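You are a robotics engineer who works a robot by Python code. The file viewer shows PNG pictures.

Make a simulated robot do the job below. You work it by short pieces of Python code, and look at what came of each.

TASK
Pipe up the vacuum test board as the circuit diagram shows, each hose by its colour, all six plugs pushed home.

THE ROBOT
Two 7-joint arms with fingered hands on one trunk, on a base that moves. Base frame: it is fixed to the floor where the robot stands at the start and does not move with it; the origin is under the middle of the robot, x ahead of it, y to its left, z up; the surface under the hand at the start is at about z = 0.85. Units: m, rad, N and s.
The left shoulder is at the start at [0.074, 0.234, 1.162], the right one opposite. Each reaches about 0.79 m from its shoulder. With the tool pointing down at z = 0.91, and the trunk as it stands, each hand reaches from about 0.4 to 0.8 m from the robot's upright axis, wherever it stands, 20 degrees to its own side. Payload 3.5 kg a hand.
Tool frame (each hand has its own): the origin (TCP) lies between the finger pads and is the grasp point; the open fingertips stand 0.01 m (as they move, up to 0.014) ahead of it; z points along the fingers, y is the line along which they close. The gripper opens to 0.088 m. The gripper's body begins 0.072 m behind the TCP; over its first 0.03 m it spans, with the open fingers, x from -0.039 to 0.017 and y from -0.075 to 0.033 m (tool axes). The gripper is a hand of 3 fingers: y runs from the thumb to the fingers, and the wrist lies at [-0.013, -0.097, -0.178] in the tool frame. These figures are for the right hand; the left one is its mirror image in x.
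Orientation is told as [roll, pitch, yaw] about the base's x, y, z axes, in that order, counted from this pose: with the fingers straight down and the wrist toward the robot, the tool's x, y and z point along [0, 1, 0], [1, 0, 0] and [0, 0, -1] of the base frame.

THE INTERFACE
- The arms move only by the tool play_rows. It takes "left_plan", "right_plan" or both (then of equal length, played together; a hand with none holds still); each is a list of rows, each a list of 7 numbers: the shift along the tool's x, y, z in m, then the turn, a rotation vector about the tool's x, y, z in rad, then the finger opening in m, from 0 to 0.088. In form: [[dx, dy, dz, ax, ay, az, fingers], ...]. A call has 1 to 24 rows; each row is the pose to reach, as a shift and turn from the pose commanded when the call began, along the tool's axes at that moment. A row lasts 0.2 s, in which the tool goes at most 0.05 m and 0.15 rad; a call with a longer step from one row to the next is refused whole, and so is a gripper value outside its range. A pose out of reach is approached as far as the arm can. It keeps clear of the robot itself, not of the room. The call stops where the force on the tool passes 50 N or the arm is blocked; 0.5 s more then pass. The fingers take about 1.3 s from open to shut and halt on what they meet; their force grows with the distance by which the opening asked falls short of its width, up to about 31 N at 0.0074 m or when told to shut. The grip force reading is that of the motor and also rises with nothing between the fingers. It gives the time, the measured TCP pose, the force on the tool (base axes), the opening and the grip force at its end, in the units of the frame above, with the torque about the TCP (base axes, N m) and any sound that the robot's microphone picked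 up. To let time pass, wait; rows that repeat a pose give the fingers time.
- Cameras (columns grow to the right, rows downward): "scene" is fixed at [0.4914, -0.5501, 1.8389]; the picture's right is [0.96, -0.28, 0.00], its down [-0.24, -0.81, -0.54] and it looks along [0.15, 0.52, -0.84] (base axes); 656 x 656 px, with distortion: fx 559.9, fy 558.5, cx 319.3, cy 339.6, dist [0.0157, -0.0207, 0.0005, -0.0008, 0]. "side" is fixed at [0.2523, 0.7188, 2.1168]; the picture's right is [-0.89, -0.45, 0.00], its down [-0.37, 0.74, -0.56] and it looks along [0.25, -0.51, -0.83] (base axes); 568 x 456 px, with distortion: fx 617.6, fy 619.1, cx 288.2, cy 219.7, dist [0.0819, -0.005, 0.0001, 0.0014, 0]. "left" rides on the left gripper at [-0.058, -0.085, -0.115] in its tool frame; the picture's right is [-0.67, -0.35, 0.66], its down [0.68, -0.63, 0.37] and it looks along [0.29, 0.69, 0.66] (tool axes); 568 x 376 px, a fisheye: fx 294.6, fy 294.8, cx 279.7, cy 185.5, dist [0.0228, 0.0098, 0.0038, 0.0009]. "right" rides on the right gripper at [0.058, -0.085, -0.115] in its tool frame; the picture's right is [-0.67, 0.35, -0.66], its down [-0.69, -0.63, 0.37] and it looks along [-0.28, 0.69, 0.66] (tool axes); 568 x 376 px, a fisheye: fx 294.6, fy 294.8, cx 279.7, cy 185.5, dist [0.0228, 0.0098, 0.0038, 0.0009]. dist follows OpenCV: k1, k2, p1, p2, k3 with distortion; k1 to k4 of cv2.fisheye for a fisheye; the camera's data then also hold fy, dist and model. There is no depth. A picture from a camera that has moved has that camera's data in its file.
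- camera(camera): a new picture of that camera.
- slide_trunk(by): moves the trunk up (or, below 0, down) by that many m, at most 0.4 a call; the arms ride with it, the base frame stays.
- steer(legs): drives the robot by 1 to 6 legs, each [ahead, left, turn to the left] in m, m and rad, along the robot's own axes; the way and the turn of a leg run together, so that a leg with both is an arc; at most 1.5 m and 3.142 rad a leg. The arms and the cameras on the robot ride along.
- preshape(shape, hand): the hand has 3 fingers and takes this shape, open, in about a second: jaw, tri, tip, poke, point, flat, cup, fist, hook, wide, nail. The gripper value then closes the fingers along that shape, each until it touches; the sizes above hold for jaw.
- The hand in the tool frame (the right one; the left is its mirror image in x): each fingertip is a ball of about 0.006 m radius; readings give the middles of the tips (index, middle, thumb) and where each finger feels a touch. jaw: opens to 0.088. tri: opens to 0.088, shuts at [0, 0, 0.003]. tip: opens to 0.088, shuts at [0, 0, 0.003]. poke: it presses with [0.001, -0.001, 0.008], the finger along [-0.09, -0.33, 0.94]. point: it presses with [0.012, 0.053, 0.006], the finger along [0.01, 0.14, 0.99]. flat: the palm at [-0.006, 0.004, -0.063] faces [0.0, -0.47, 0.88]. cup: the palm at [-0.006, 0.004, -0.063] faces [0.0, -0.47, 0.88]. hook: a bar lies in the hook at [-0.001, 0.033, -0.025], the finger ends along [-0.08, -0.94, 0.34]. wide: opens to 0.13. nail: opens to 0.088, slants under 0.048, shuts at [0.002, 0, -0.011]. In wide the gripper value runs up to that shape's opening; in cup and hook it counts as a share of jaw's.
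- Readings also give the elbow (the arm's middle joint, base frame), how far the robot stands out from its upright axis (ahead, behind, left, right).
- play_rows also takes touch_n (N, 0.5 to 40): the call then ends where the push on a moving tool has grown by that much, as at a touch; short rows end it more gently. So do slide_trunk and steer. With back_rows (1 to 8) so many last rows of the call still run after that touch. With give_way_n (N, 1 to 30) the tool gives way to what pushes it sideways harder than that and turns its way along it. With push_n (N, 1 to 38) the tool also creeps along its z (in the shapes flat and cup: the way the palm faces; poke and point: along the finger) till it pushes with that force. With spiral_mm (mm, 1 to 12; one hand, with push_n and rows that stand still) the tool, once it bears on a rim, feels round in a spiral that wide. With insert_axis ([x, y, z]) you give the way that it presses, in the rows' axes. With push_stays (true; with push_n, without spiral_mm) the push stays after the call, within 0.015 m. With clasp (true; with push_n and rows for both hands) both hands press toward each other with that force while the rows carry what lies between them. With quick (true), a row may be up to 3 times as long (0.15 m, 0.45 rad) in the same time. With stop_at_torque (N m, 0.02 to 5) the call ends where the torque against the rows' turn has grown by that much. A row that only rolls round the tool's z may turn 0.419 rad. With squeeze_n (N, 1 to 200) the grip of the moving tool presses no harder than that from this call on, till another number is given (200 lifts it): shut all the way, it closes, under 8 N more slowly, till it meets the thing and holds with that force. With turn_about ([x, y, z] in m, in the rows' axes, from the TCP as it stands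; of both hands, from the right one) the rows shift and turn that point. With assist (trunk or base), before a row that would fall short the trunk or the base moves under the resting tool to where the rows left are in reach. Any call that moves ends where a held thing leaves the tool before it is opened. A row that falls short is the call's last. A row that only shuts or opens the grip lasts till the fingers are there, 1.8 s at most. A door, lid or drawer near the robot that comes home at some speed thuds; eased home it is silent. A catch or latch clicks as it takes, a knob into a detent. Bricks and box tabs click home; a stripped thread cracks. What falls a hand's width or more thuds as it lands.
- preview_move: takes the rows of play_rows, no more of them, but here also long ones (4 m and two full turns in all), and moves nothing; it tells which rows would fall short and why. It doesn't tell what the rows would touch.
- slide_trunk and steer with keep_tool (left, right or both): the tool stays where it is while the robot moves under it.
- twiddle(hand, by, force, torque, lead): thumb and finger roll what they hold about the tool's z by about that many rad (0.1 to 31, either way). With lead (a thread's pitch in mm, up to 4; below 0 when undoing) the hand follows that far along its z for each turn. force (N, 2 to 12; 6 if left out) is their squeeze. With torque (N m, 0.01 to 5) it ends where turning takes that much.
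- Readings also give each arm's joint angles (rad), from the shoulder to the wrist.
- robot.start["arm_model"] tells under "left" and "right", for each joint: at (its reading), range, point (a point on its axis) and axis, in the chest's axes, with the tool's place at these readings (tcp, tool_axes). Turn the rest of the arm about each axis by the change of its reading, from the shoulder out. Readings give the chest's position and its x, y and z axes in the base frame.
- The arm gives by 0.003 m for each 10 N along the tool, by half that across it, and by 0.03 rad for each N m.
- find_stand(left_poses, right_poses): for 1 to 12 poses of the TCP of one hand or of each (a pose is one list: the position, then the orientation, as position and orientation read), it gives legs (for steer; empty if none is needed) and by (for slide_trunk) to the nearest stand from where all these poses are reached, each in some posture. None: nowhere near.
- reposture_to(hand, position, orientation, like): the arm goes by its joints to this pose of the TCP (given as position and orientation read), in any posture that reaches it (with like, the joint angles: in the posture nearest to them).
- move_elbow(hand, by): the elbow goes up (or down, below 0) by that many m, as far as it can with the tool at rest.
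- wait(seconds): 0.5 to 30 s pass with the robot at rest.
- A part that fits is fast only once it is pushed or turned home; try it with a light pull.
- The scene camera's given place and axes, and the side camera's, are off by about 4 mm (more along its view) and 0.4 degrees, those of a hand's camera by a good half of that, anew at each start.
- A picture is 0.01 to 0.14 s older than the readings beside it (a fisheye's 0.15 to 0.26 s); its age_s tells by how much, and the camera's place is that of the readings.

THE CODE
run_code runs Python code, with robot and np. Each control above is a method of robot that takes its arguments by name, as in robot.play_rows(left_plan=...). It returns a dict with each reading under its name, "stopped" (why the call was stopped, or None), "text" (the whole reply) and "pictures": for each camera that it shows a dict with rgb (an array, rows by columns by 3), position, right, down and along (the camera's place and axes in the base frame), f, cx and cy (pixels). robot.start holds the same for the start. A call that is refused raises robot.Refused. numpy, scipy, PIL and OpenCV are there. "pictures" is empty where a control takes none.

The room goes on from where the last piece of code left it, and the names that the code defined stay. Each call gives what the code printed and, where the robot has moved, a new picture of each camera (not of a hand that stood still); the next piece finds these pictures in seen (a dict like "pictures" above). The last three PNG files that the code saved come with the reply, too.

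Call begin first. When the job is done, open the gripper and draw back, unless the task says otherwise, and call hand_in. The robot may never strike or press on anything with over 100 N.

Request:
begin()

```text
The code runs in /workdir/runs/start0.
time: 0.0
left_position: [0.4653, 0.2126, 1.1804]
left_orientation: [0.001, 0.001, 0.001]
left_force: [1.4, 0.0, -0.3]
left_torque: [-0.01, 0.02, 0.0]
left_gripper_width: 0.0877
left_grip_force: 0.0
left_shape: jaw
left_fingertips: [[-0.0046, 0.0485, 0.0026], [0.0084, 0.0503, 0.0031], [0.0004, -0.0495, 0.0007]]
left_joint angles: [1.721, 1.384, -0.885, 2.068, 2.14, -1.983, 1.744]
left_elbow: [0.2452, 0.4652, 1.2571]
right_position: [0.5024, -0.2021, 1.1813]
right_orientation: [-0.001, 0.002, 0.001]
right_force: [-0.7, -0.5, 0.4]
right_torque: [-0.02, -0.01, 0.01]
right_gripper_width: 0.0875
right_grip_force: 0.0
right_shape: jaw
right_fingertips: [[0.0047, 0.0488, 0.0015], [-0.0091, 0.0498, 0.0033], [0.0, -0.0493, 0.0011]]
right_joint angles: [1.92, 1.344, -1.175, 1.929, -2.203, 1.791, -2.653]
right_elbow: [0.2498, -0.4468, 1.2819]
trunk travel left (down, up): [-0.225, 0.23]
robot x, y, heading: [-0.0017, -0.0009, -0.002]
stands out: [0.566, 0.23, 0.531, 0.512]
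chest position: [0.0163, 0.0009, 1.1479]
chest axes: [[0.9898, 0.0, -0.1428], [0.0, 1.0, -0.0001], [0.1428, 0.0001, 0.9898]]
at 0 s; pictures: scene, right, left, side
```

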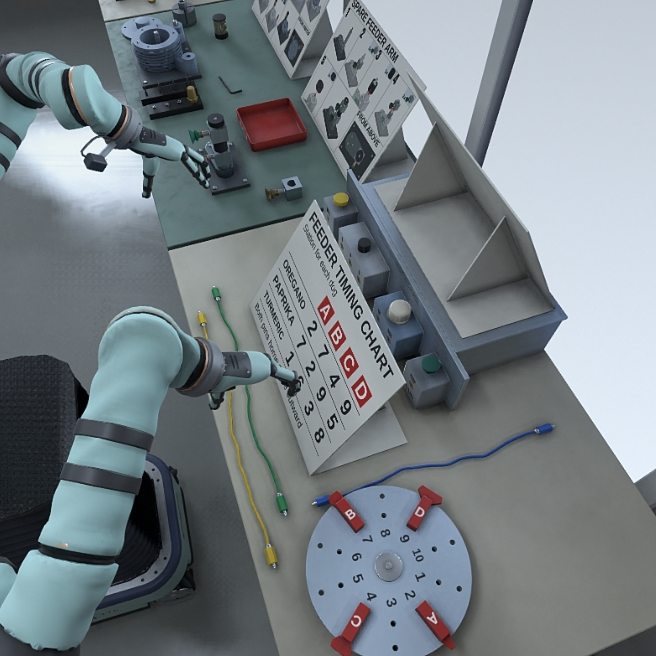

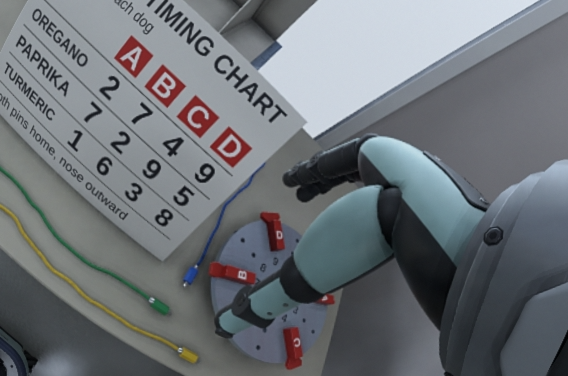

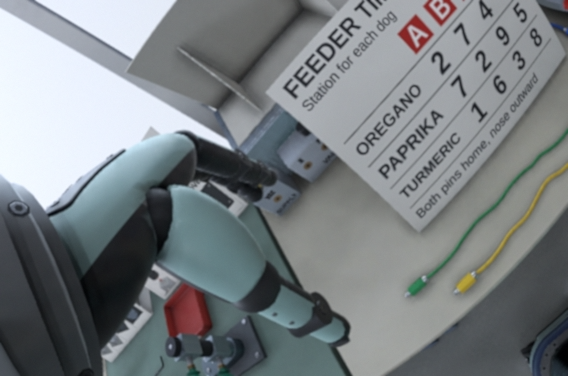

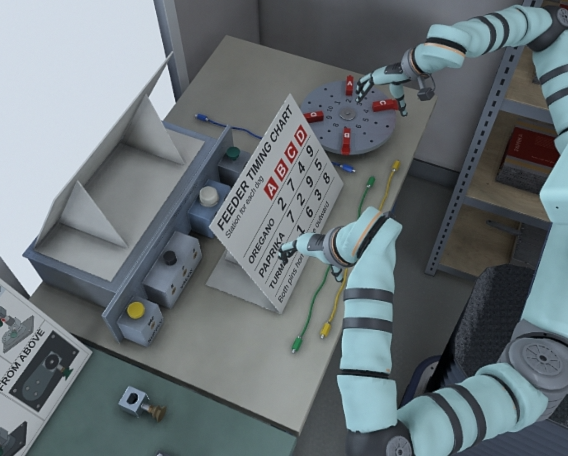

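```python
import numpy as np, cv2
from PIL import Image
print(robot.start.keys())
P=robot.start['pictures']
for k,v in P.items():
    print(k,{a:(b if a!='rgb' else b.shape) for a,b in v.items()})
def save(rgb,name,box=None,s=2):
    im=Image.fromarray(rgb)
    if box: im=im.crop(box)
    im=im.resize((int(im.width*s),int(im.height*s)),Image.LANCZOS)
    im.save(name)
save(P['scene']['rgb'],'a.png',(160,60,656,656),2.2)
save(P['side']['rgb'],'b.png',(0,20,450,456),2.6)
save(P['left']['rgb'],'c.png',None,2.2)
print(robot.start['arm_model'])
```

```text
dict_keys(['stopped', 'text', 'time', 'left_position', 'left_orientation', 'left_force', 'left_torque', 'left_gripper_width', 'left_grip_force', 'left_shape', 'left_fingertips', 'left_joint angles', 'left_elbow', 'right_position', 'right_orientation', 'right_force', 'right_torque', 'right_gripper_width', 'right_grip_force', 'right_shape', 'right_fingertips', 'right_joint angles', 'right_elbow', 'trunk travel left (down, up)', 'robot x, y, heading', 'stands out', 'chest position', 'chest axes', 'pictures', 'arm_model'])
scene {'position': array([ 0.4914, -0.5501,  1.8389]), 'right': array([ 0.959 , -0.2834,  0.    ]), 'down': array([-0.239 , -0.8087, -0.5375]), 'along': array([ 0.1523,  0.5155, -0.8432]), 'f': 559.9, 'cx': 319.3, 'cy': 339.6, 'fy': 558.5, 'dist': array([ 0.0157, -0.0207,  0.0005, -0.0008,  0.    ]), 'model': 'radial', 'age_s': 0.135, 'rgb': (656, 656, 3)}
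right {'position': array([ 0.4167, -0.1447,  1.2958]), 'right': array([ 0.3493, -0.6704,  0.6547]), 'down': array([-0.6293, -0.6854, -0.3663]), 'along': array([ 0.6943, -0.284 , -0.6613]), 'f': 294.6, 'cx': 279.7, 'cy': 185.5, 'fy': 294.8, 'dist': array([0.0228, 0.0098, 0.0038, 0.0009]), 'model': 'fisheye', 'age_s': 0.212, 'rgb': (376, 568, 3)}
left {'position': array([0.3782, 0.1544, 1.2945]), 'right': array([-0.3496, -0.6707, -0.6542]), 'down': array([-0.6301,  0.685 , -0.3656]), 'along': array([ 0.6933,  0.2843, -0.6622]), 'f': 294.6, 'cx': 279.7, 'cy': 185.5, 'fy': 294.8, 'dist': array([0.0228, 0.0098, 0.0038, 0.0009]), 'model': 'fisheye', 'age_s': 0.183, 'rgb': (376, 568, 3)}
side {'position': array([0.2523, 0.7188, 2.1168]), 'right': array([-0.8944, -0.4473,  0.    ]), 'down': array([-0.3692,  0.738 , -0.5648]), 'along': array([ 0.2527, -0.5052, -0.8252]), 'f': 617.6, 'cx': 288.2, 'cy': 219.7, 'fy': 619.1, 'dist': array([ 0.0819, -0.005 ,  0.0001,  0.0014,  0.    ]), 'model': 'radial', 'age_s': 0.116, 'rgb': (456, 568, 3)}
{'left': {'at': [1.72037, 1.38422, -0.88401, 2.06839, 2.13977, -1.982, 1.74411], 'range': [[-1.15192, 2.96706], [-0.40143, 2.56563], [-2.56563, 2.56563], [0.03491, 2.51327], [-2.86234, 2.86234], [-2.86234, 2.86234], [-3.00197, 3.00197]], 'point': [[0.0364, 0.1729, 0.0008], [0.056, 0.2336, 0.0228], [0.0977, 0.308, 0.0525], [0.2116, 0.4655, 0.139], [0.2578, 0.3976, 0.1887], [0.314, 0.2253, 0.2591], [0.3531, 0.2254, 0.2204]], 'axis': [[0.0009, -0.9553, -0.2956], [-0.152, -0.2923, 0.9442], [-0.4613, -0.8239, -0.3293], [0.6717, -0.0819, -0.7363], [-0.2892, 0.886, -0.3624], [-0.9556, 0.1484, -0.2547], [-0.711, -0.0003, 0.7032]], 'slides': [False, False, False, False, False, False, False], 'tcp': [0.4356, 0.2127, 0.0971], 'tool_axes': [[-0.0008, 1.0, -0.0004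], [0.9895, 0.0009, 0.1446], [0.1446, -0.0003, -0.9895]]}, 'right': {'at': [1.91951, 1.34355, -1.1753, 1.92911, -2.20295, 1.79053, -2.65255], 'range': [[-1.15192, 2.96706], [-0.40143, 2.56563], [-2.56563, 2.56563], [0.03491, 2.51327], [-2.86234, 2.86234], [-2.86234, 2.86234], [-3.00197, 3.00197]], 'point': [[0.0364, -0.1731, 0.0008], [0.055, -0.2326, 0.0264], [0.0976, -0.3026, 0.0644], [0.2148, -0.4477, 0.1668], [0.2715, -0.3833, 0.2098], [0.3516, -0.2156, 0.2668], [0.3907, -0.2156, 0.2281]], 'axis': [[-0.0009, -0.9554, 0.2955], [0.3444, -0.2777, -0.8968], [0.4716, -0.7748, 0.421], [-0.6305, 0.0374, 0.7753], [0.4119, 0.8627, 0.2934], [0.0691, 0.7647, -0.6407], [0.7107, 0.0004, -0.7035]], 'slides': [False, False, False, False, False, False, False], 'tcp': [0.4731, -0.2029, 0.1048], 'tool_axes': [[-0.0003, 1.0, 0.0003], [0.9896, 0.0003, 0.1442], [0.1442, 0.0003, -0.9896]]}}
at 0 s; pictures: a.png, b.png, c.png
```

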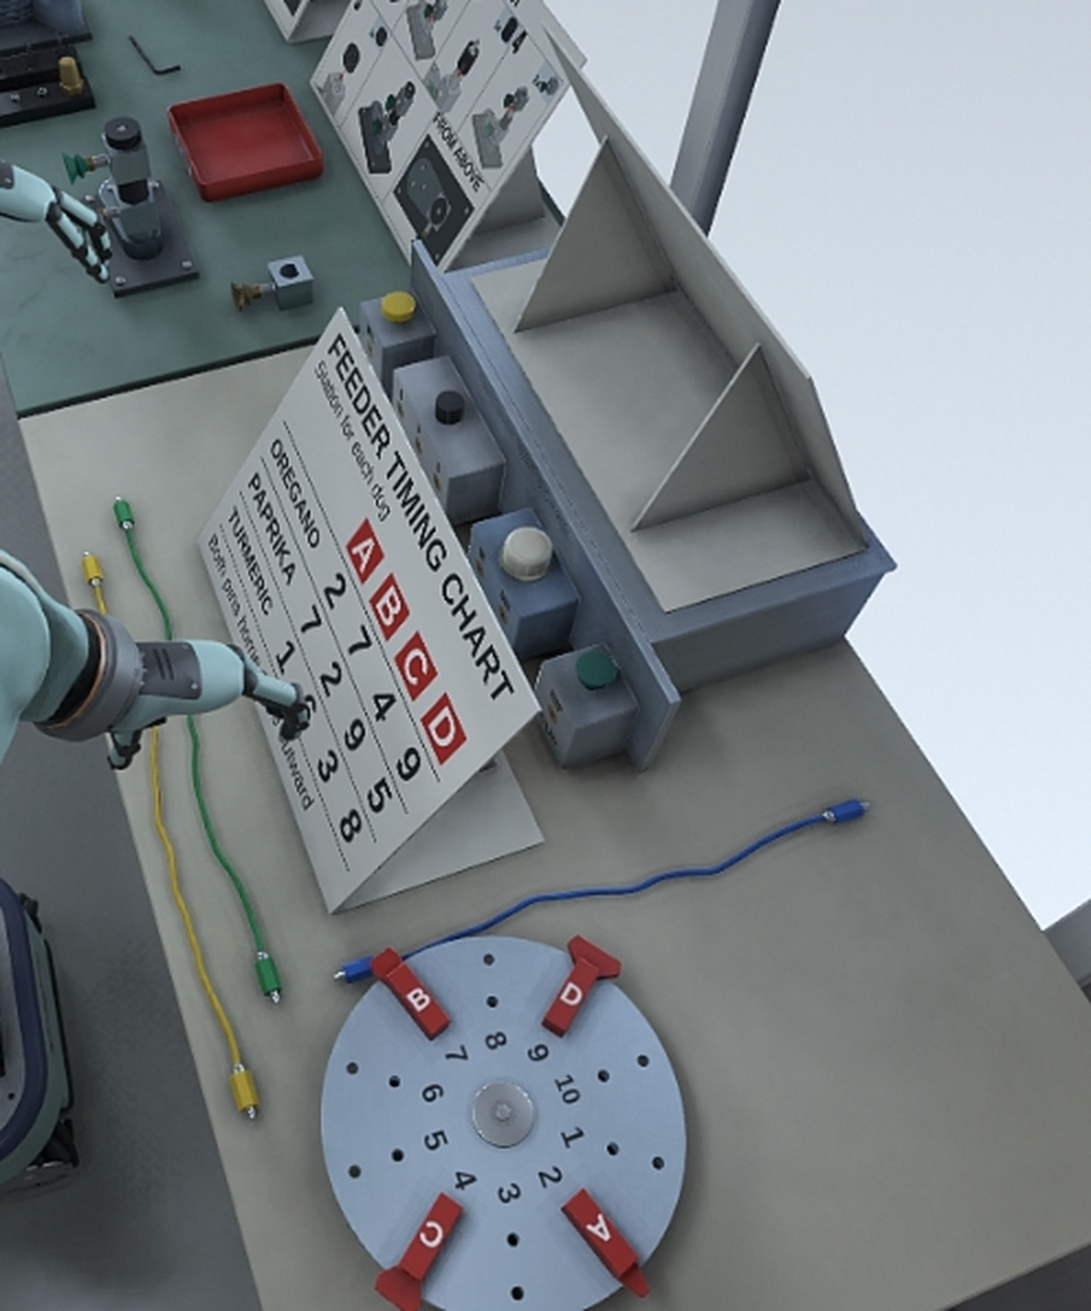

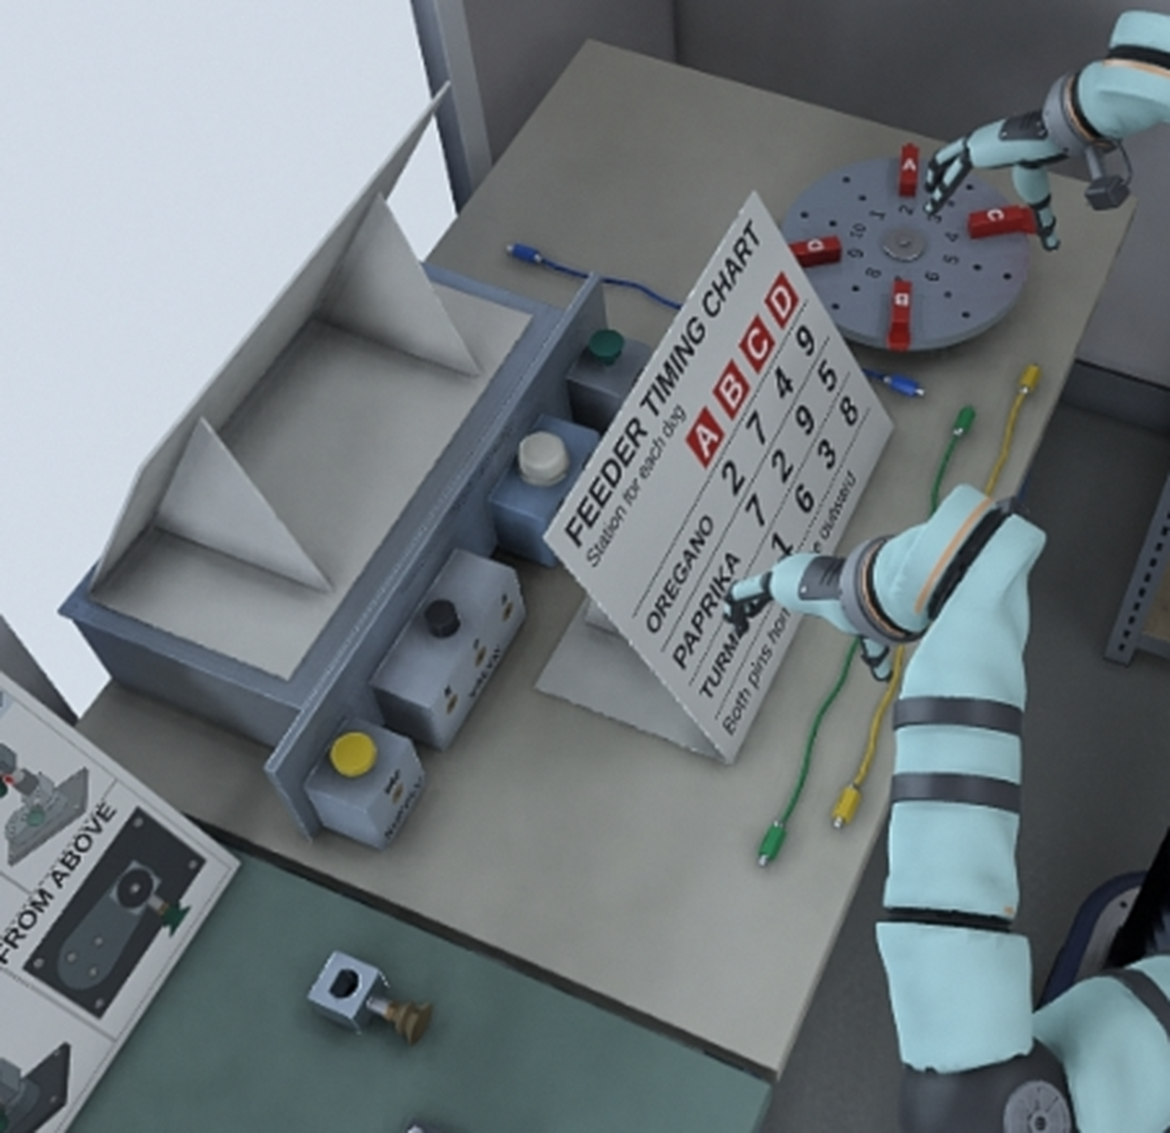

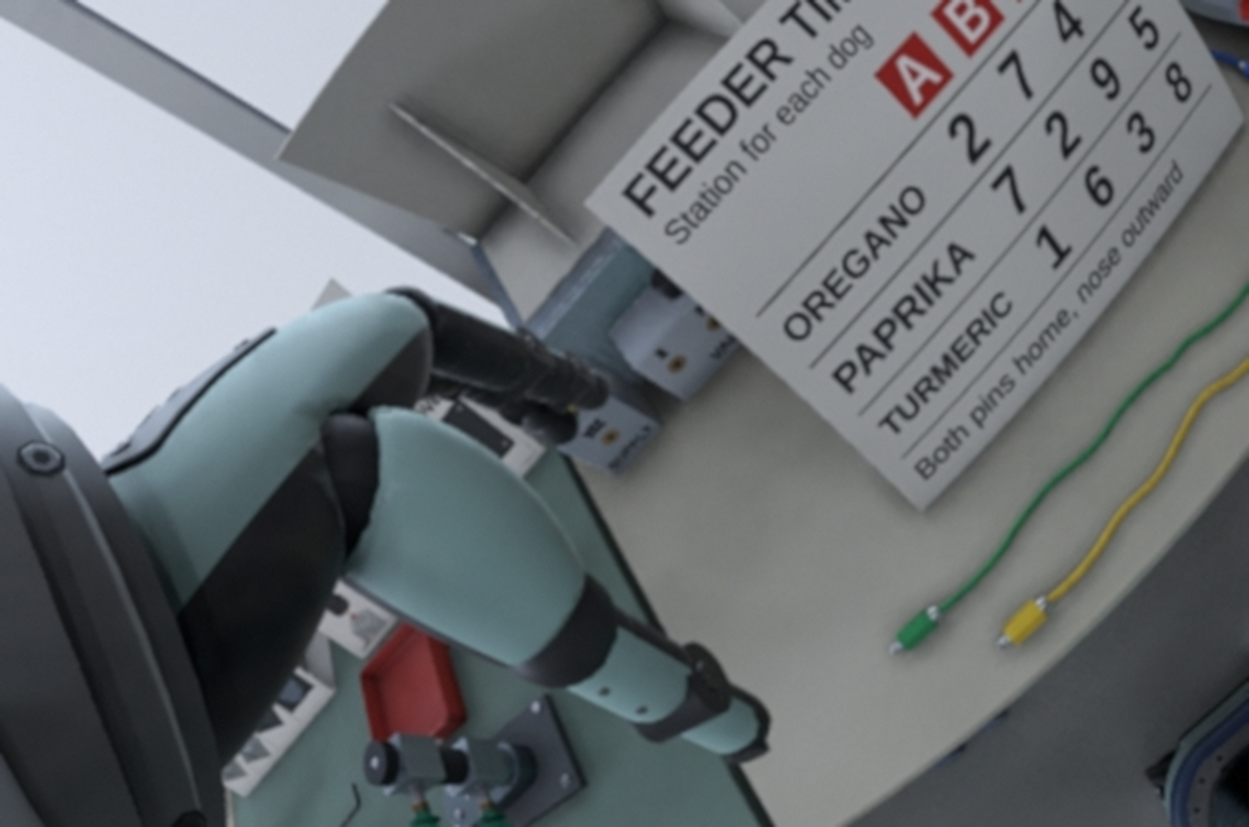

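```python
from scipy.spatial.transform import Rotation as Rot
def K(c): return np.array([[c['f'],0,c['cx']],[0,c.get('fy',c['f']),c['cy']],[0,0,1.]])
def Rc(c):
    M=np.array([c['right'],c['down'],c['along']],float)
    U,S,Vt=np.linalg.svd(M); return U@Vt
def ray(c,uv):
    p=np.array(uv,float).reshape(1,1,2)
    if c['model']=='fisheye':
        x=(p[0,0,0]-c['cx'])/c['f']; y=(p[0,0,1]-c['cy'])/c['fy']
        td=np.hypot(x,y); t=td; k=c['dist']
        for i in range(20):
            t2=t*t
            t=t-(t*(1+k[0]*t2+k[1]*t2**2+k[2]*t2**3+k[3]*t2**4)-td)/(1+3*k[0]*t2+5*k[1]*t2**2+7*k[2]*t2**3+9*k[3]*t2**4)
        d=np.array([x/max(td,1e-9)*np.sin(t),y/max(td,1e-9)*np.sin(t),np.cos(t)])
    else:
        q=cv2.undistortPoints(p,K(c),np.array(c['dist'],float))[0,0]
        d=np.array([q[0],q[1],1.]); d/=np.linalg.norm(d)
    return np.array(c['position'],float), Rc(c).T@d
def proj(c,X):
    X=np.atleast_2d(np.array(X,float))
    q=(X-np.array(c['position']))@Rc(c).T
    if c['model']=='fisheye':
        r=np.hypot(q[:,0],q[:,1]); t=np.arctan2(r,q[:,2]); k=c['dist']; t2=t*t
        td=t*(1+k[0]*t2+k[1]*t2**2+k[2]*t2**3+k[3]*t2**4)
        s=td/np.maximum(r,1e-12)
        out=np.stack([c['cx']+c['f']*q[:,0]*s,c['cy']+c['fy']*q[:,1]*s],1)
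    else:
        out=cv2.projectPoints(q.reshape(-1,1,3),np.zeros(3),np.zeros(3),K(c),np.array(c['dist'],float))[0].reshape(-1,2)
    return out if len(out)>1 else out[0]
def tri(obs):
    A=np.zeros((3,3));b=np.zeros(3);rs=[]
    for c,uv in obs:
        o,d=ray(c,uv); M=np.eye(3)-np.outer(d,d); A+=M;b+=M@o; rs.append((o,d))
    X=np.linalg.solve(A,b)
    return X,[float(np.linalg.norm(np.cross(X-o,d))) for o,d in rs]
def onz(c,uv,z):
    o,d=ray(c,uv); return o+d*(z-o[2])/d[2]
def onplane(c,uv,p,n):
    o,d=ray(c,uv); n=np.array(n,float); return o+d*((np.array(p)-o)@n)/(d@n)
np.set_printoptions(precision=4,suppress=True,linewidth=150)
sc=P['scene'];sd=P['side']
A=lambda u,v:(160+(u+.5)/2.2-.5,60+(v+.5)/2.2-.5)
B=lambda u,v:((u+.5)/2.6-.5,20+(v+.5)/2.6-.5)
pts={'chart top L':((342,308),(545,538)),'chart top R':((541,710),(754,191)),'chart bot R':((333,912),(894,427)),'chart bot L':((197,541),(729,764)),
'yellow knob':((398,304),(354,752)),'black knob':((449,401),(442,613)),'white knob':((527,548),(543,453)),'green knob':((596,664),(606,344)),
'green plug L':((124,514),(771,843)),'yellow plug L':((92,570),(847,805)),'green plug R':((267,974),(963,421)),'yellow plug R':((244,1089),(1030,379)),
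'blue far':((848,810),(523,253)),'blue near':((357,969),(904,386)),'disc hub':((503,1111),(903,243)),
'card base near R':((667,611),(532,316)),'card base near L':((470,277),(291,680)),'card base far R':((868,547),(420,272)),'card top R':((809,378),(449,83)),'card top L':((545,28),(140,468)),
'gusset R top':((757,343),(385,196)),'gusset L top':((606,137),(205,417)),'gusset R foot':((633,529),(478,376)),'gusset L foot':((515,331),(333,591)),
'panel top L':((417,241),(266,768)),'panel top R':((680,700),(603,278)),'table corner':((20,415),(778,1075))}
for k,(a,b) in pts.items():
    X,e=tri([(sc,A(*a)),(sd,B(*b))]); print(k,X,np.round(e,4))
print('chart base far R',onz(sc,A(543,842),0.852),'far L',onz(sd,B(535,688),.852))
```

```text
chart top L [0.6965 0.1865 1.1115] [0.0053 0.0053]
chart top R [ 0.7192 -0.2134  1.1097] [0.0044 0.0044]
chart bot R [ 0.568  -0.2207  0.8496] [0.0056 0.0056]
chart bot L [0.5455 0.1803 0.8512] [0.0032 0.0032]
yellow knob [0.8006 0.344  0.9455] [0.0058 0.0058]
black knob [0.8079 0.2036 0.9459] [0.0054 0.0054]
white knob [0.8182 0.019  0.945 ] [0.0052 0.0052]
green knob [ 0.8271 -0.1138  0.9534] [0.0056 0.0056]
green plug L [0.4816 0.2305 0.855 ] [0.0043 0.0043]
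yellow plug L [0.439  0.1716 0.8558] [0.0044 0.0044]
green plug R [ 0.506  -0.2554  0.8532] [0.0027 0.0027]
yellow plug R [ 0.4669 -0.3352  0.8527] [0.0034 0.0034]
blue far [ 1.0196 -0.2594  0.8499] [0.005 0.005]
blue near [ 0.5764 -0.2716  0.8517] [0.0025 0.0025]
disc hub [ 0.6435 -0.4122  0.8951] [0.0033 0.0033]
card base near R [ 0.8939 -0.0953  0.9779] [0.0054 0.0054]
card base near L [0.8674 0.3243 0.9802] [0.0072 0.0072]
card base far R [ 1.0431 -0.0986  0.9905] [0.0333 0.0333]
card top R [ 0.9348 -0.0931  1.2394] [0.0051 0.0051]
card top L [0.9134 0.3247 1.2372] [0.005 0.005]
gusset R top [ 0.955  -0.0083  1.1823] [0.0073 0.0073]
gusset L top [0.9423 0.2426 1.1837] [0.0061 0.0061]
gusset R foot [ 0.9002 -0.01    0.9791] [0.0056 0.0056]
gusset L foot [0.8846 0.2407 0.981 ] [0.0064 0.0064]
panel top L [0.8375 0.3951 0.9767] [0.0045 0.0045]
panel top R [ 0.8668 -0.1735  0.9712] [0.0101 0.0101]
table corner [0.398  0.3953 0.8499] [0.0072 0.0072]
chart base far R [ 0.7613 -0.2122  0.852 ] far L [0.7299 0.1916 0.852 ]
at 0 s; pictures: none, as the robot has not moved
```

```python
R0=np.array([[0,1,0],[1,0,0],[0,0,-1.]]).T
def o2R(o): return Rot.from_euler('xyz',o).as_matrix()@R0
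def R2o(R): return Rot.from_matrix(R@R0.T).as_euler('xyz')
for z in (0.1,0.2,0.3): print(z,onz(sc,(188,560),z),onz(sc,(178,480),z))
print('table edge',onz(sc,(168,249),.85),onz(sc,(278,655),.85),'far',onz(sc,(545,349),.85),onz(sc,(655,520),.85),onz(sc,(590,655),.85))
print('side: corners',onz(sd,(226,35),.85),onz(sd,(437,97),.85),onz(sd,(30,297),.85))
save(sc['rgb'],'a.png',(0,330,300,656),3.5)
save(sd['rgb'],'b.png',(300,0,568,456),2.8)
save(sd['rgb'],'c.png',(90,130,270,370),5)
```

```text
0.1 [ 0.2182 -0.1154  0.1   ] [0.2265 0.1327 0.1   ]
0.2 [ 0.2339 -0.1404  0.2   ] [0.2418 0.0934 0.2   ]
0.3 [ 0.2496 -0.1654  0.3   ] [0.257  0.0542 0.3   ]
table edge [0.403  0.3953 0.85  ] [ 0.4462 -0.4799  0.85  ] far [ 1.1116 -0.1001  0.85  ] [ 1.1233 -0.467   0.85  ] [ 0.9063 -0.6164  0.85  ]
side: corners [ 1.1216 -0.5884  0.85  ] [ 0.4504 -0.624   0.85  ] [1.0681 0.3935 0.85  ]
at 0 s; pictures: a.png, b.png, c.png
```

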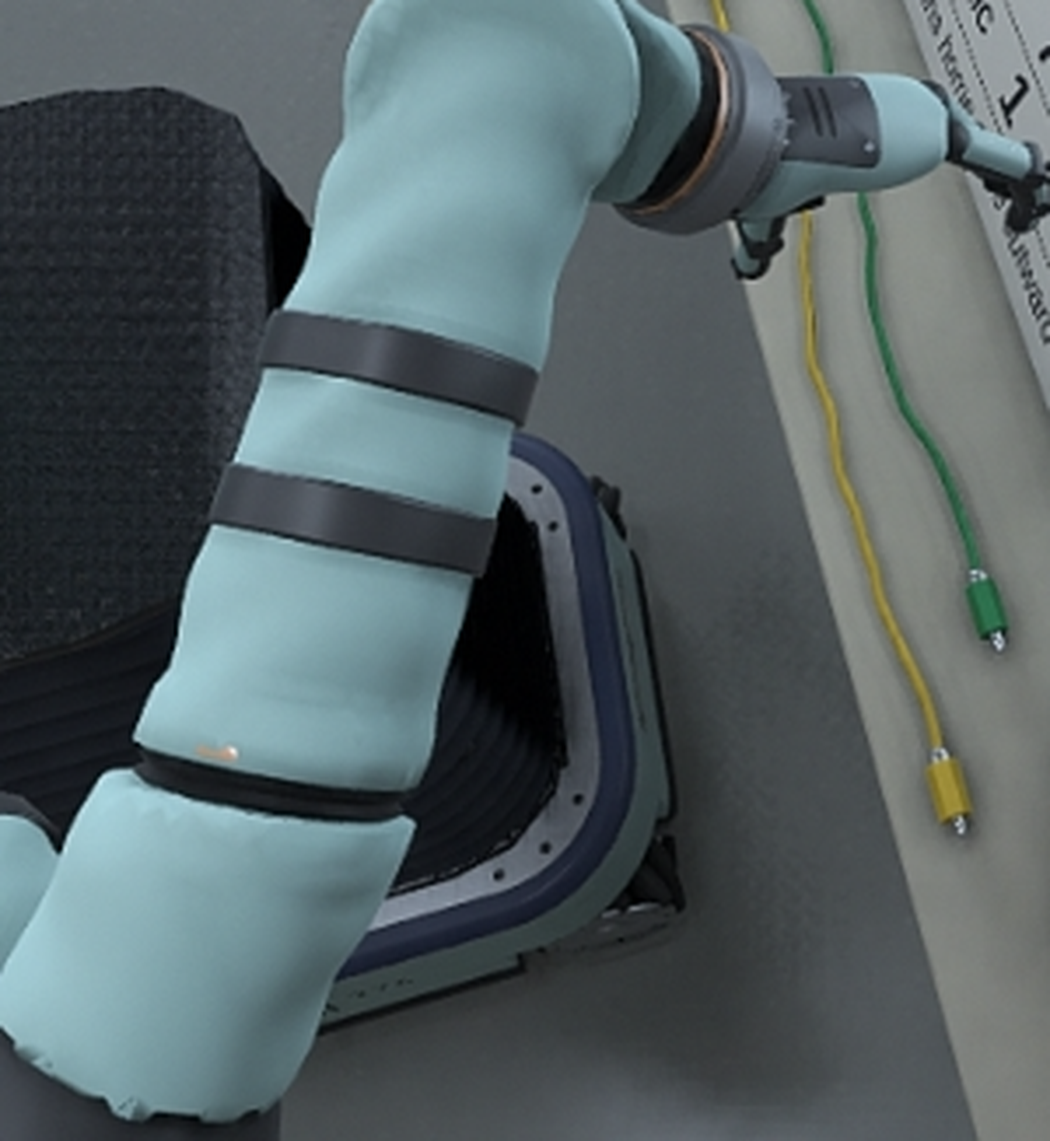

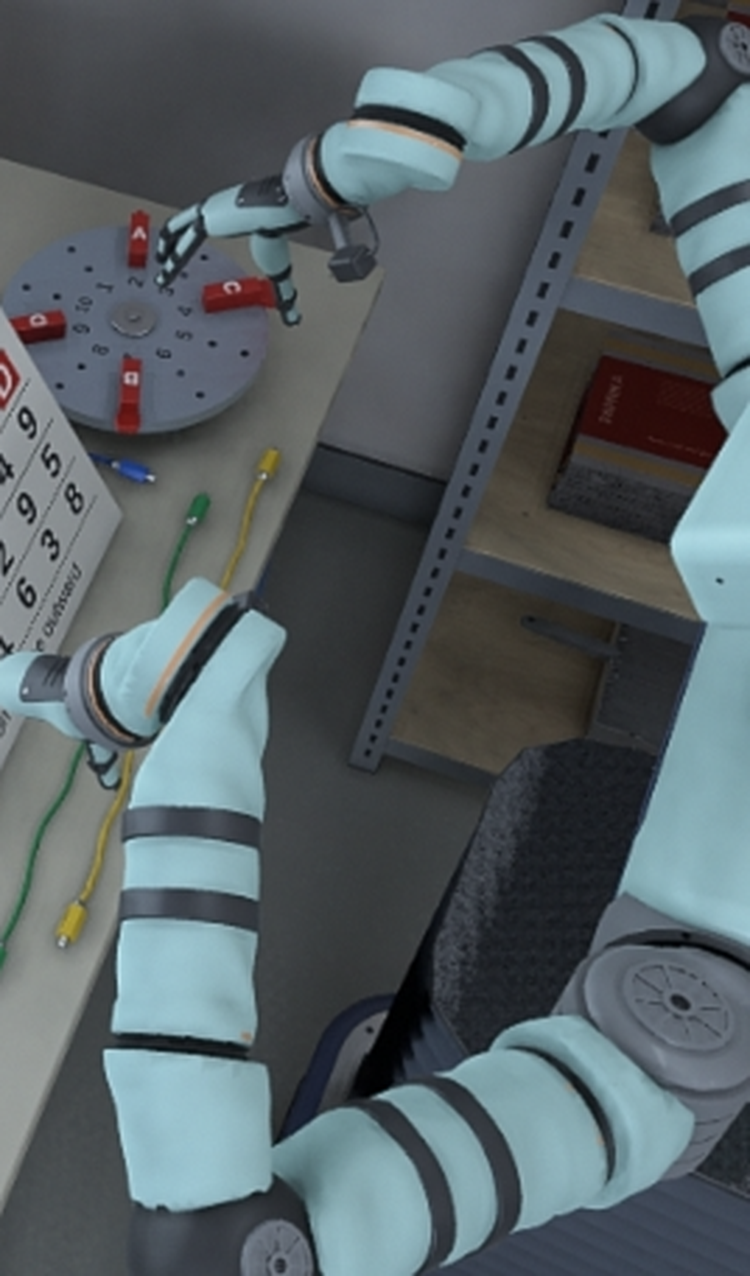

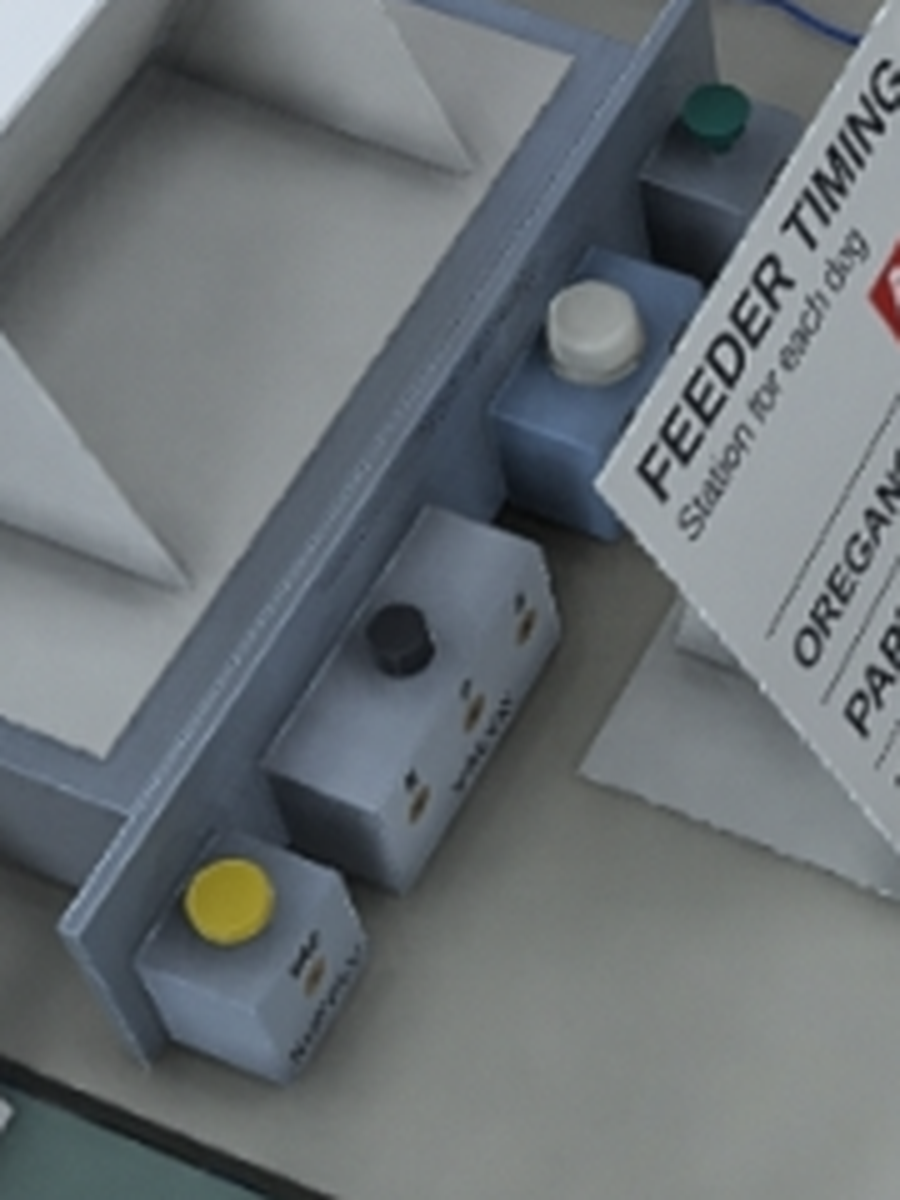

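```python
import time
S={'r':robot.start}
def upd(r):
    if 'left_position' in r and 'right_position' in r: S['r']=r
    else:
        d=dict(S['r']); d.update(r); S['r']=d
    return r
def pose(h):
    r=S['r']; return np.array(r[h+'_position'],float),o2R(r[h+'_orientation'])
r=robot.camera(camera='left'); print(r.keys()); print(r['text'])
for lp in ([0.94,0.115,1.21,0,-0.47,0.055],[0.93,0.115,1.215,0,-0.8,0.055],[0.92,0.24,1.06,1.57,-1.2,0.0]):
    try:
        r=robot.find_stand(left_poses=[lp]); print(r['text'])
    except Exception as e: print('E',e)
r=robot.find_stand(right_poses=[[0.94,0.115,1.21,0,-0.47,0.055]]); print(r['text'])
r=robot.find_stand(right_poses=[[1.02,-0.26,0.857,0,0,1.57]]); print(r['text'])
r=robot.find_stand(right_poses=[[0.75,-0.11,0.89,0,0,1.57],[0.74,0.2,0.89,0,0,1.57]]); print(r['text'])
print([m for m in dir(robot) if not m.startswith('_')])
```

```text
dict_keys(['stopped', 'text', 'taken', 'pictures'])
taken
legs: [[0.3, 0.0, 0.0]]
by: 0.0
legs: [[0.225, 0.0, 0.0]]
by: 0.0
legs: [[0.3, -0.15, 0.0]]
by: -0.1
legs: [[0.225, 0.15, 0.0], [0.0, 0.0, 0.262]]
by: 0.0
legs: [[0.225, -0.225, 0.0], [0.0, 0.0, 1.047]]
by: -0.1
legs: [[0.3, 0.075, 0.0]]
by: 0.0
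['Refused', 'start']
at 0 s; pictures: scene, side
```

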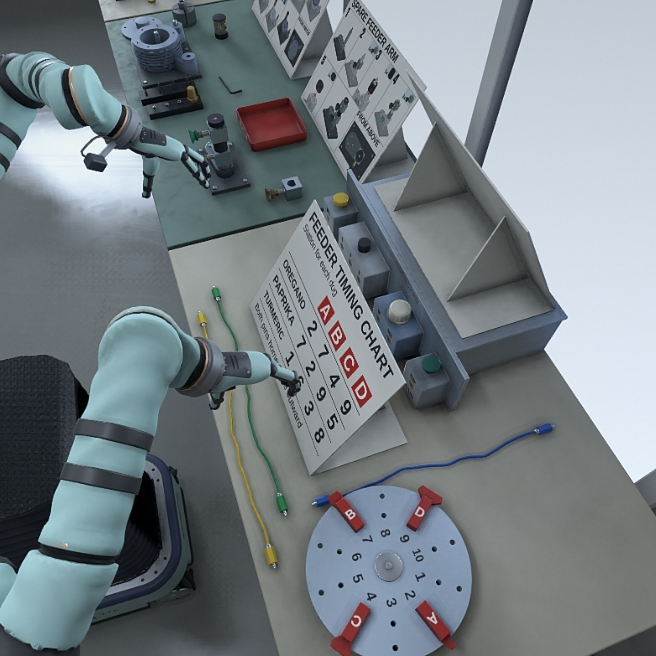

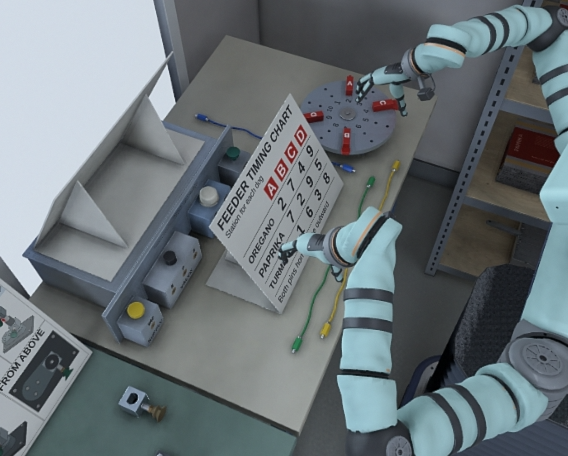

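```python
AM=robot.start['arm_model']
def chest():
    r=S['r']; return np.array(r['chest position'],float), np.array(r['chest axes'],float).T
def fk_local(h,q,allp=False):
    m=AM[h]; R=np.eye(3); t=np.zeros(3); pts=[];axs=[]
    for i in range(7):
        p=np.array(m['point'][i]);a=np.array(m['axis'][i]);a=a/np.linalg.norm(a)
        pts.append(R@p+t);axs.append(R@a)
        Ri=Rot.from_rotvec(a*(q[i]-m['at'][i])).as_matrix()
        t=t+R@(p-Ri@p); R=R@Ri
    T=np.array(m['tool_axes']).T; U,_,Vt=np.linalg.svd(T); T=U@Vt
    out=(R@np.array(m['tcp'])+t, R@T)
    return out+(np.array(pts),np.array(axs)) if allp else out
def fk(h,q,ch=None):
    cp,cR=ch or chest(); p,R,pts,axs=fk_local(h,q,True)
    return cp+cR@p,cR@R,cp+pts@cR.T
for h in ('left','right'):
    p,R,pts=fk(h,S['r'][h+'_joint angles']); print(p,R2o(R),pose(h)[0]); print(pts)
def mkrows(h,wps,grip=None,step=0.04,astep=0.12,start=None):
    p0,Ra=start or pose(h)
    rows=[];pp,Rp=p0,Ra
    g=G[h] if grip is None else grip
    for (p,R) in wps:
        p=pp if p is None else np.array(p,float); R=Rp if R is None else R
        rv=Rot.from_matrix(Rp.T@R).as_rotvec()
        n=max(1,int(np.ceil(max(np.linalg.norm(p-pp)/step,np.linalg.norm(rv)/astep))))
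        for i in range(1,n+1):
            s=i/n; pi=pp+(p-pp)*s; Ri=Rp@Rot.from_rotvec(rv*s).as_matrix()
            rows.append((pi,Ri,g))
        pp,Rp=p,R
    return rows
def rel(rows,p0,Ra):
    return [list(map(float,Ra.T@(p-p0)))+list(map(float,Rot.from_matrix(Ra.T@R).as_rotvec()))+[float(g)] for p,R,g in rows]
G={'left':0.088,'right':0.088}
CMD={'left':None,'right':None}
def brief(r,hs=('left','right')):
    for h in hs:
        if h+'_position' in r:
            print(h,'p',np.array(r[h+'_position']),'o',np.array(r[h+'_orientation']),'F',r[h+'_force'],'T',r[h+'_torque'],'w',r[h+'_gripper_width'],'gf',r[h+'_grip_force'])
    if r.get('stopped'): print('STOPPED:',r['stopped'])
    for k in r:
        if 'sound' in k or 'touch' in k or 'short' in k: print(k,r[k])
def go(h,wps,grip=None,step=0.04,astep=0.12,hold=0,quiet=False,**kw):
    if isinstance(wps,tuple): wps=[wps]
    if grip is not None: G[h]=grip
    rows=mkrows(h,wps,None,step,astep); rows+= [rows[-1]]*hold
    while rows:
        ch,rows=rows[:24],rows[24:]
        p0,Ra=pose(h)
        r=upd(robot.play_rows(**{h+'_plan':rel(ch,p0,Ra)},**kw))
        if r['stopped']: break
        e=np.linalg.norm(pose(h)[0]-ch[-1][0])
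        if rows and e>0.012: print('fell short by',e); break
    if not quiet: brief(r,(h,))
    return r
def prev(h,wps):
    if isinstance(wps,tuple): wps=[wps]
    p0,Ra=pose(h)
    r=robot.preview_move(**{h+'_plan':rel([(np.array(p,float),R,G[h]) for p,R in wps],p0,Ra)}); print(r['text']); return r
prev('left',([0.36,0.28,1.05],o2R([0,0,-1.7])))
```

```text
[0.4614 0.2138 1.1817] [ 0.0008 -0.0015  0.001 ] [0.4653 0.2126 1.1804]
[[0.0524 0.1738 1.1435]
 [0.075  0.2345 1.1625]
 [0.1205 0.3089 1.1859]
 [0.2456 0.4663 1.2553]
 [0.2985 0.3984 1.2979]
 [0.3642 0.2261 1.3595]
 [0.3974 0.2263 1.3156]]
[ 0.4995 -0.2021  1.1844] [ 0.0002 -0.0019  0.0001] [ 0.5024 -0.2021  1.1813]
[[ 0.0524 -0.1722  1.1435]
 [ 0.0745 -0.2317  1.1662]
 [ 0.1221 -0.3017  1.1978]
 [ 0.2526 -0.4468  1.2825]
 [ 0.3148 -0.3825  1.317 ]
 [ 0.4023 -0.2148  1.3621]
 [ 0.4355 -0.2148  1.3182]]
every row is in reach
left fingertips at the last pose, as now bent (base frame): [[0.347, 0.232, 1.048], [0.36, 0.229, 1.047], [0.364, 0.33, 1.049]]
at 0 s; pictures: scene, side
```

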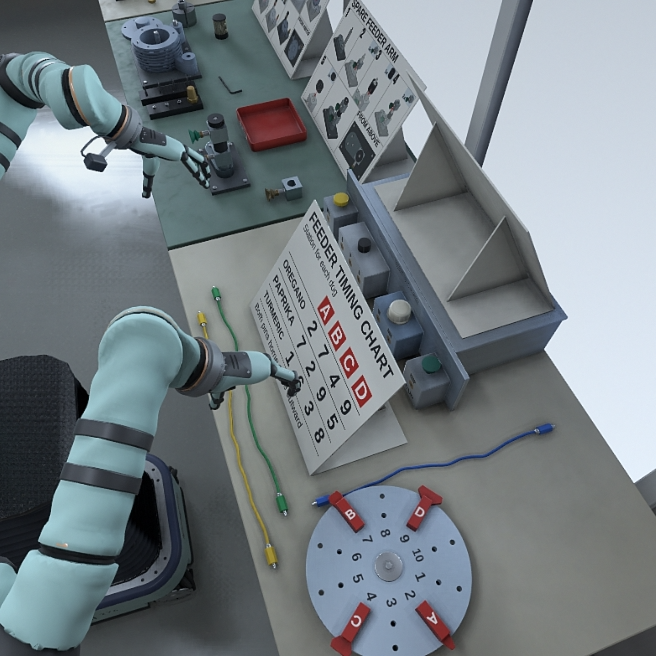

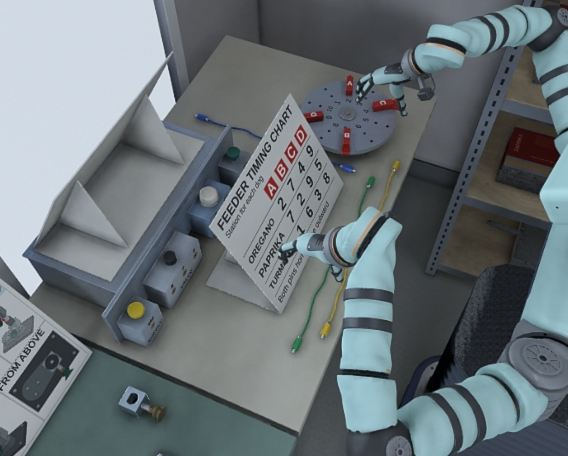

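```python
r=go('left',([0.36,0.28,1.05],o2R([0,0,-1.7])))
print(r['text'])
save(r['pictures']['left']['rgb'],'a.png',None,2.2)
```

```text
left p [0.357  0.2824 1.0506] o [ 0.005 -0.001 -1.7  ] F [0.3, 0.4, -0.1] T [-0.01, -0.01, 0.03] w 0.0877 gf 0.0
time: 4.1
left_position: [0.357, 0.2824, 1.0506]
left_orientation: [0.005, -0.001, -1.7]
left_force: [0.3, 0.4, -0.1]
left_torque: [-0.01, -0.01, 0.03]
left_gripper_width: 0.0877
left_grip_force: 0.0
left_shape: jaw
left_fingertips: [[-0.0046, 0.0485, 0.0026], [0.0084, 0.0503, 0.0031], [0.0004, -0.0495, 0.0007]]
left_joint angles: [0.674, 1.613, -0.271, 2.056, 2.794, -1.67, -0.517]
left_elbow: [0.1419, 0.5288, 1.1776]
right_position: [0.5019, -0.2018, 1.1815]
right_orientation: [-0.001, 0.002, 0.001]
right_force: [0.0, -0.3, -0.2]
right_torque: [-0.01, 0.02, -0.02]
right_gripper_width: 0.0876
right_grip_force: 0.0
right_shape: jaw
right_fingertips: [[0.0047, 0.0488, 0.0015], [-0.0091, 0.0498, 0.0033], [0.0, -0.0493, 0.0011]]
right_joint angles: [1.911, 1.342, -1.176, 1.93, -2.204, 1.784, -2.649]
right_elbow: [0.254, -0.4483, 1.2818]
left joints allow a turn about the tool's z of: [0.0, -1.222]
trunk travel left (down, up): [-0.225, 0.23]
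robot x, y, heading: [-0.0017, -0.0009, -0.002]
stands out: [0.566, 0.23, 0.596, 0.512]
chest position: [0.0143, 0.0011, 1.1506]
chest axes: [[0.9902, -0.0001, -0.1396], [0.0, 1.0, -0.0005], [0.1396, 0.0005, 0.9902]]
Traceback (most recent call last):
  File "code6", line 4, in <module>
    save(r['pictures']['left']['rgb'],'a.png',None,2.2)
         ~~~~~~~~~~~~~^^^^^^^^
KeyError: 'left'
at 4 s; pictures: scene, left, side
```

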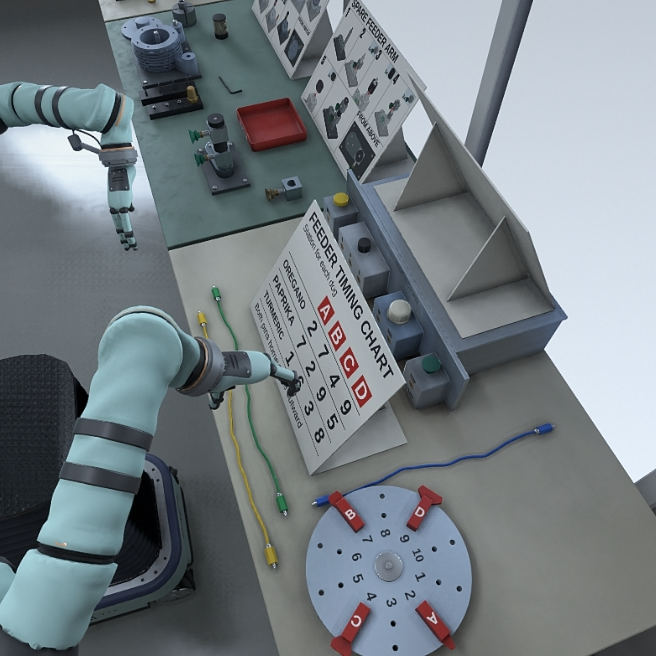

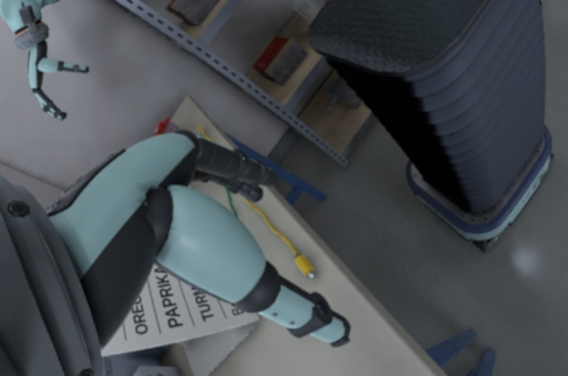

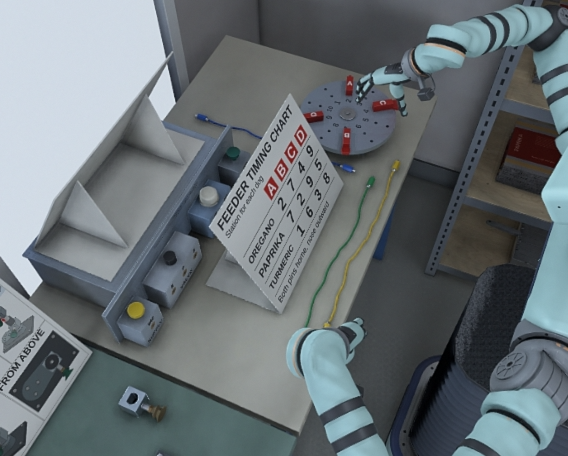

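```python
def cam(n):
    return robot.camera(camera=n)['pictures'][n]
L=seen['left'];sc=seen['scene'];sd=seen['side']
print('knee LF',tri([(L,(402,76)),(sc,(68,360))]), tri([(L,(402,76)),(sd,(468,345))]))
print('knee RF',tri([(L,(311,38)),(sd,(490,267))]))
print('foot R',onz(L,(325,198),0.03),'foot L',onz(L,(472,333),0.03),'foot2',onz(L,(490,350),0.03))
print('base LF',onz(L,(487,250),0.0))
print('shelf foot',onz(L,(346,164),0.0),onz(sd,(430,274),0))
save(L['rgb'],'a.png',None,2.2)
```

```text
knee LF (array([0.1765, 0.1225, 0.8931]), [0.002022404408966061, 0.0020224044089660865]) (array([0.1407, 0.0512, 0.821 ]), [0.0045620923497829025, 0.0045620923497829875])
knee RF (array([ 0.1612, -0.1186,  0.8931]), [0.00015230592231630432, 0.00015230592231632793])
foot R [ 0.5005 -0.5564  0.03  ] foot L [0.4411 0.3504 0.03  ] foot2 [0.4351 0.4386 0.03  ]
base LF [0.1951 0.179  0.    ]
shelf foot [ 0.3032 -0.6192  0.    ] [ 0.2918 -0.5954  0.    ]
at 4 s; pictures: a.png
```

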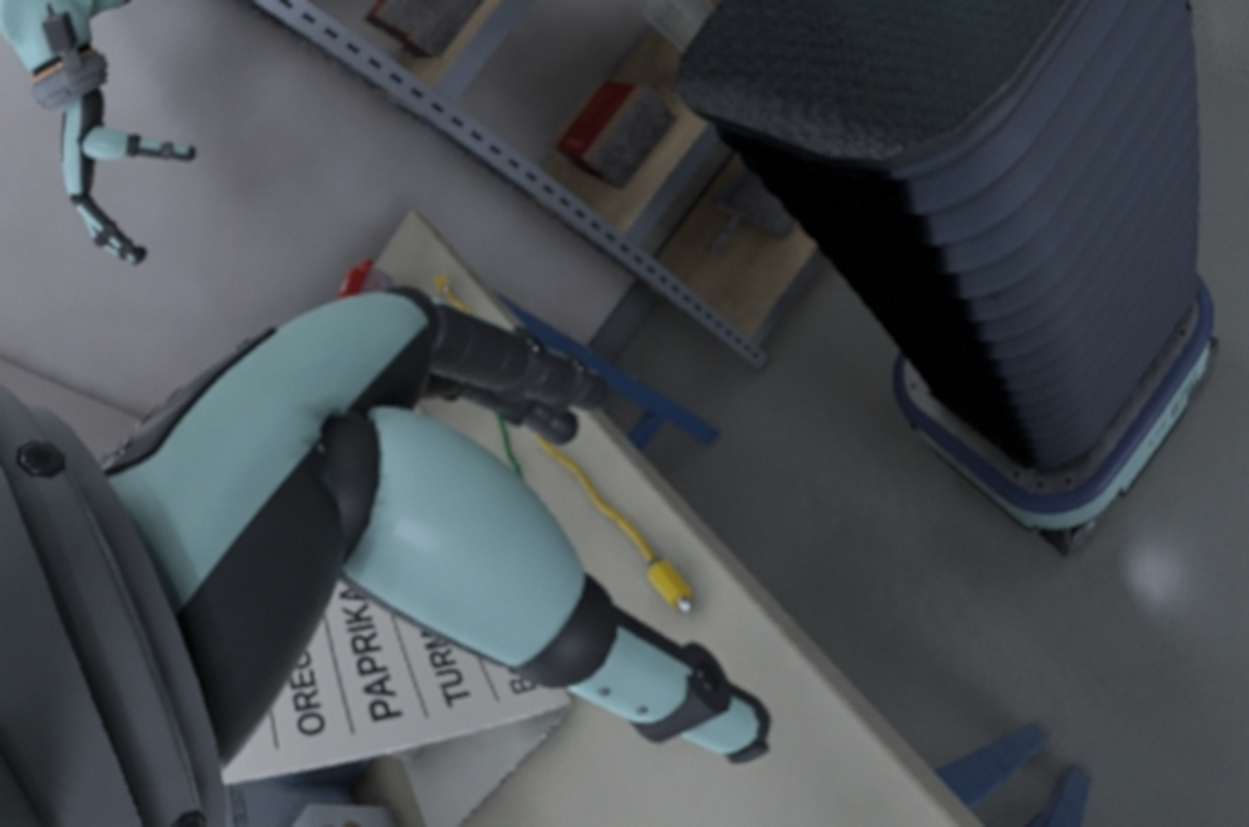

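```python
print(onz(sc,(88,395),0.88),onz(sc,(75,372),0.89))
r=go('right',([0.40,-0.25,1.2],o2R([0,0,0.5])))
r=upd(robot.steer(legs=[[0.16,0.03,0.055]])); print(r['text'])
```

```text
[0.2066 0.0407 0.88  ] [0.1891 0.0925 0.89  ]
right p [ 0.4193 -0.2419  1.1967] o [ 0.001 -0.006  0.387] F [0.2, -0.2, 0.7] T [0.0, -0.01, 0.01] w 0.0876 gf 0.1
time: 8.3
left_position: [0.5034, 0.3332, 1.0497]
left_orientation: [0.001, 0.001, -1.649]
left_force: [-0.9, 0.5, -0.3]
left_torque: [0.01, 0.02, 0.03]
left_gripper_width: 0.0877
left_grip_force: 0.1
left_shape: jaw
left_fingertips: [[-0.0046, 0.0485, 0.0026], [0.0084, 0.0503, 0.0031], [0.0004, -0.0495, 0.0007]]
left_joint angles: [0.679, 1.614, -0.269, 2.058, 2.8, -1.672, -0.513]
left_elbow: [0.2768, 0.569, 1.1776]
right_position: [0.5929, -0.1859, 1.1963]
right_orientation: [0.002, -0.003, 0.441]
right_force: [-0.5, 0.0, 0.3]
right_torque: [0.0, -0.01, -0.01]
right_gripper_width: 0.0876
right_grip_force: 0.1
right_shape: jaw
right_fingertips: [[0.0047, 0.0488, 0.0015], [-0.0091, 0.0498, 0.0033], [0.0, -0.0493, 0.0011]]
right_joint angles: [2.112, 1.712, -1.344, 2.129, -1.728, 1.499, -3.011]
right_elbow: [0.3377, -0.4555, 1.2872]
trunk travel left (down, up): [-0.225, 0.229]
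robot x, y, heading: [0.162, 0.0356, 0.054]
stands out: [0.485, 0.258, 0.596, 0.569]
chest position: [0.1758, 0.0368, 1.1501]
chest axes: [[0.9885, 0.051, -0.1421], [-0.0516, 0.9987, -0.0005], [0.1419, 0.0078, 0.9899]]
at 8 s; pictures: scene, right, left, side
```

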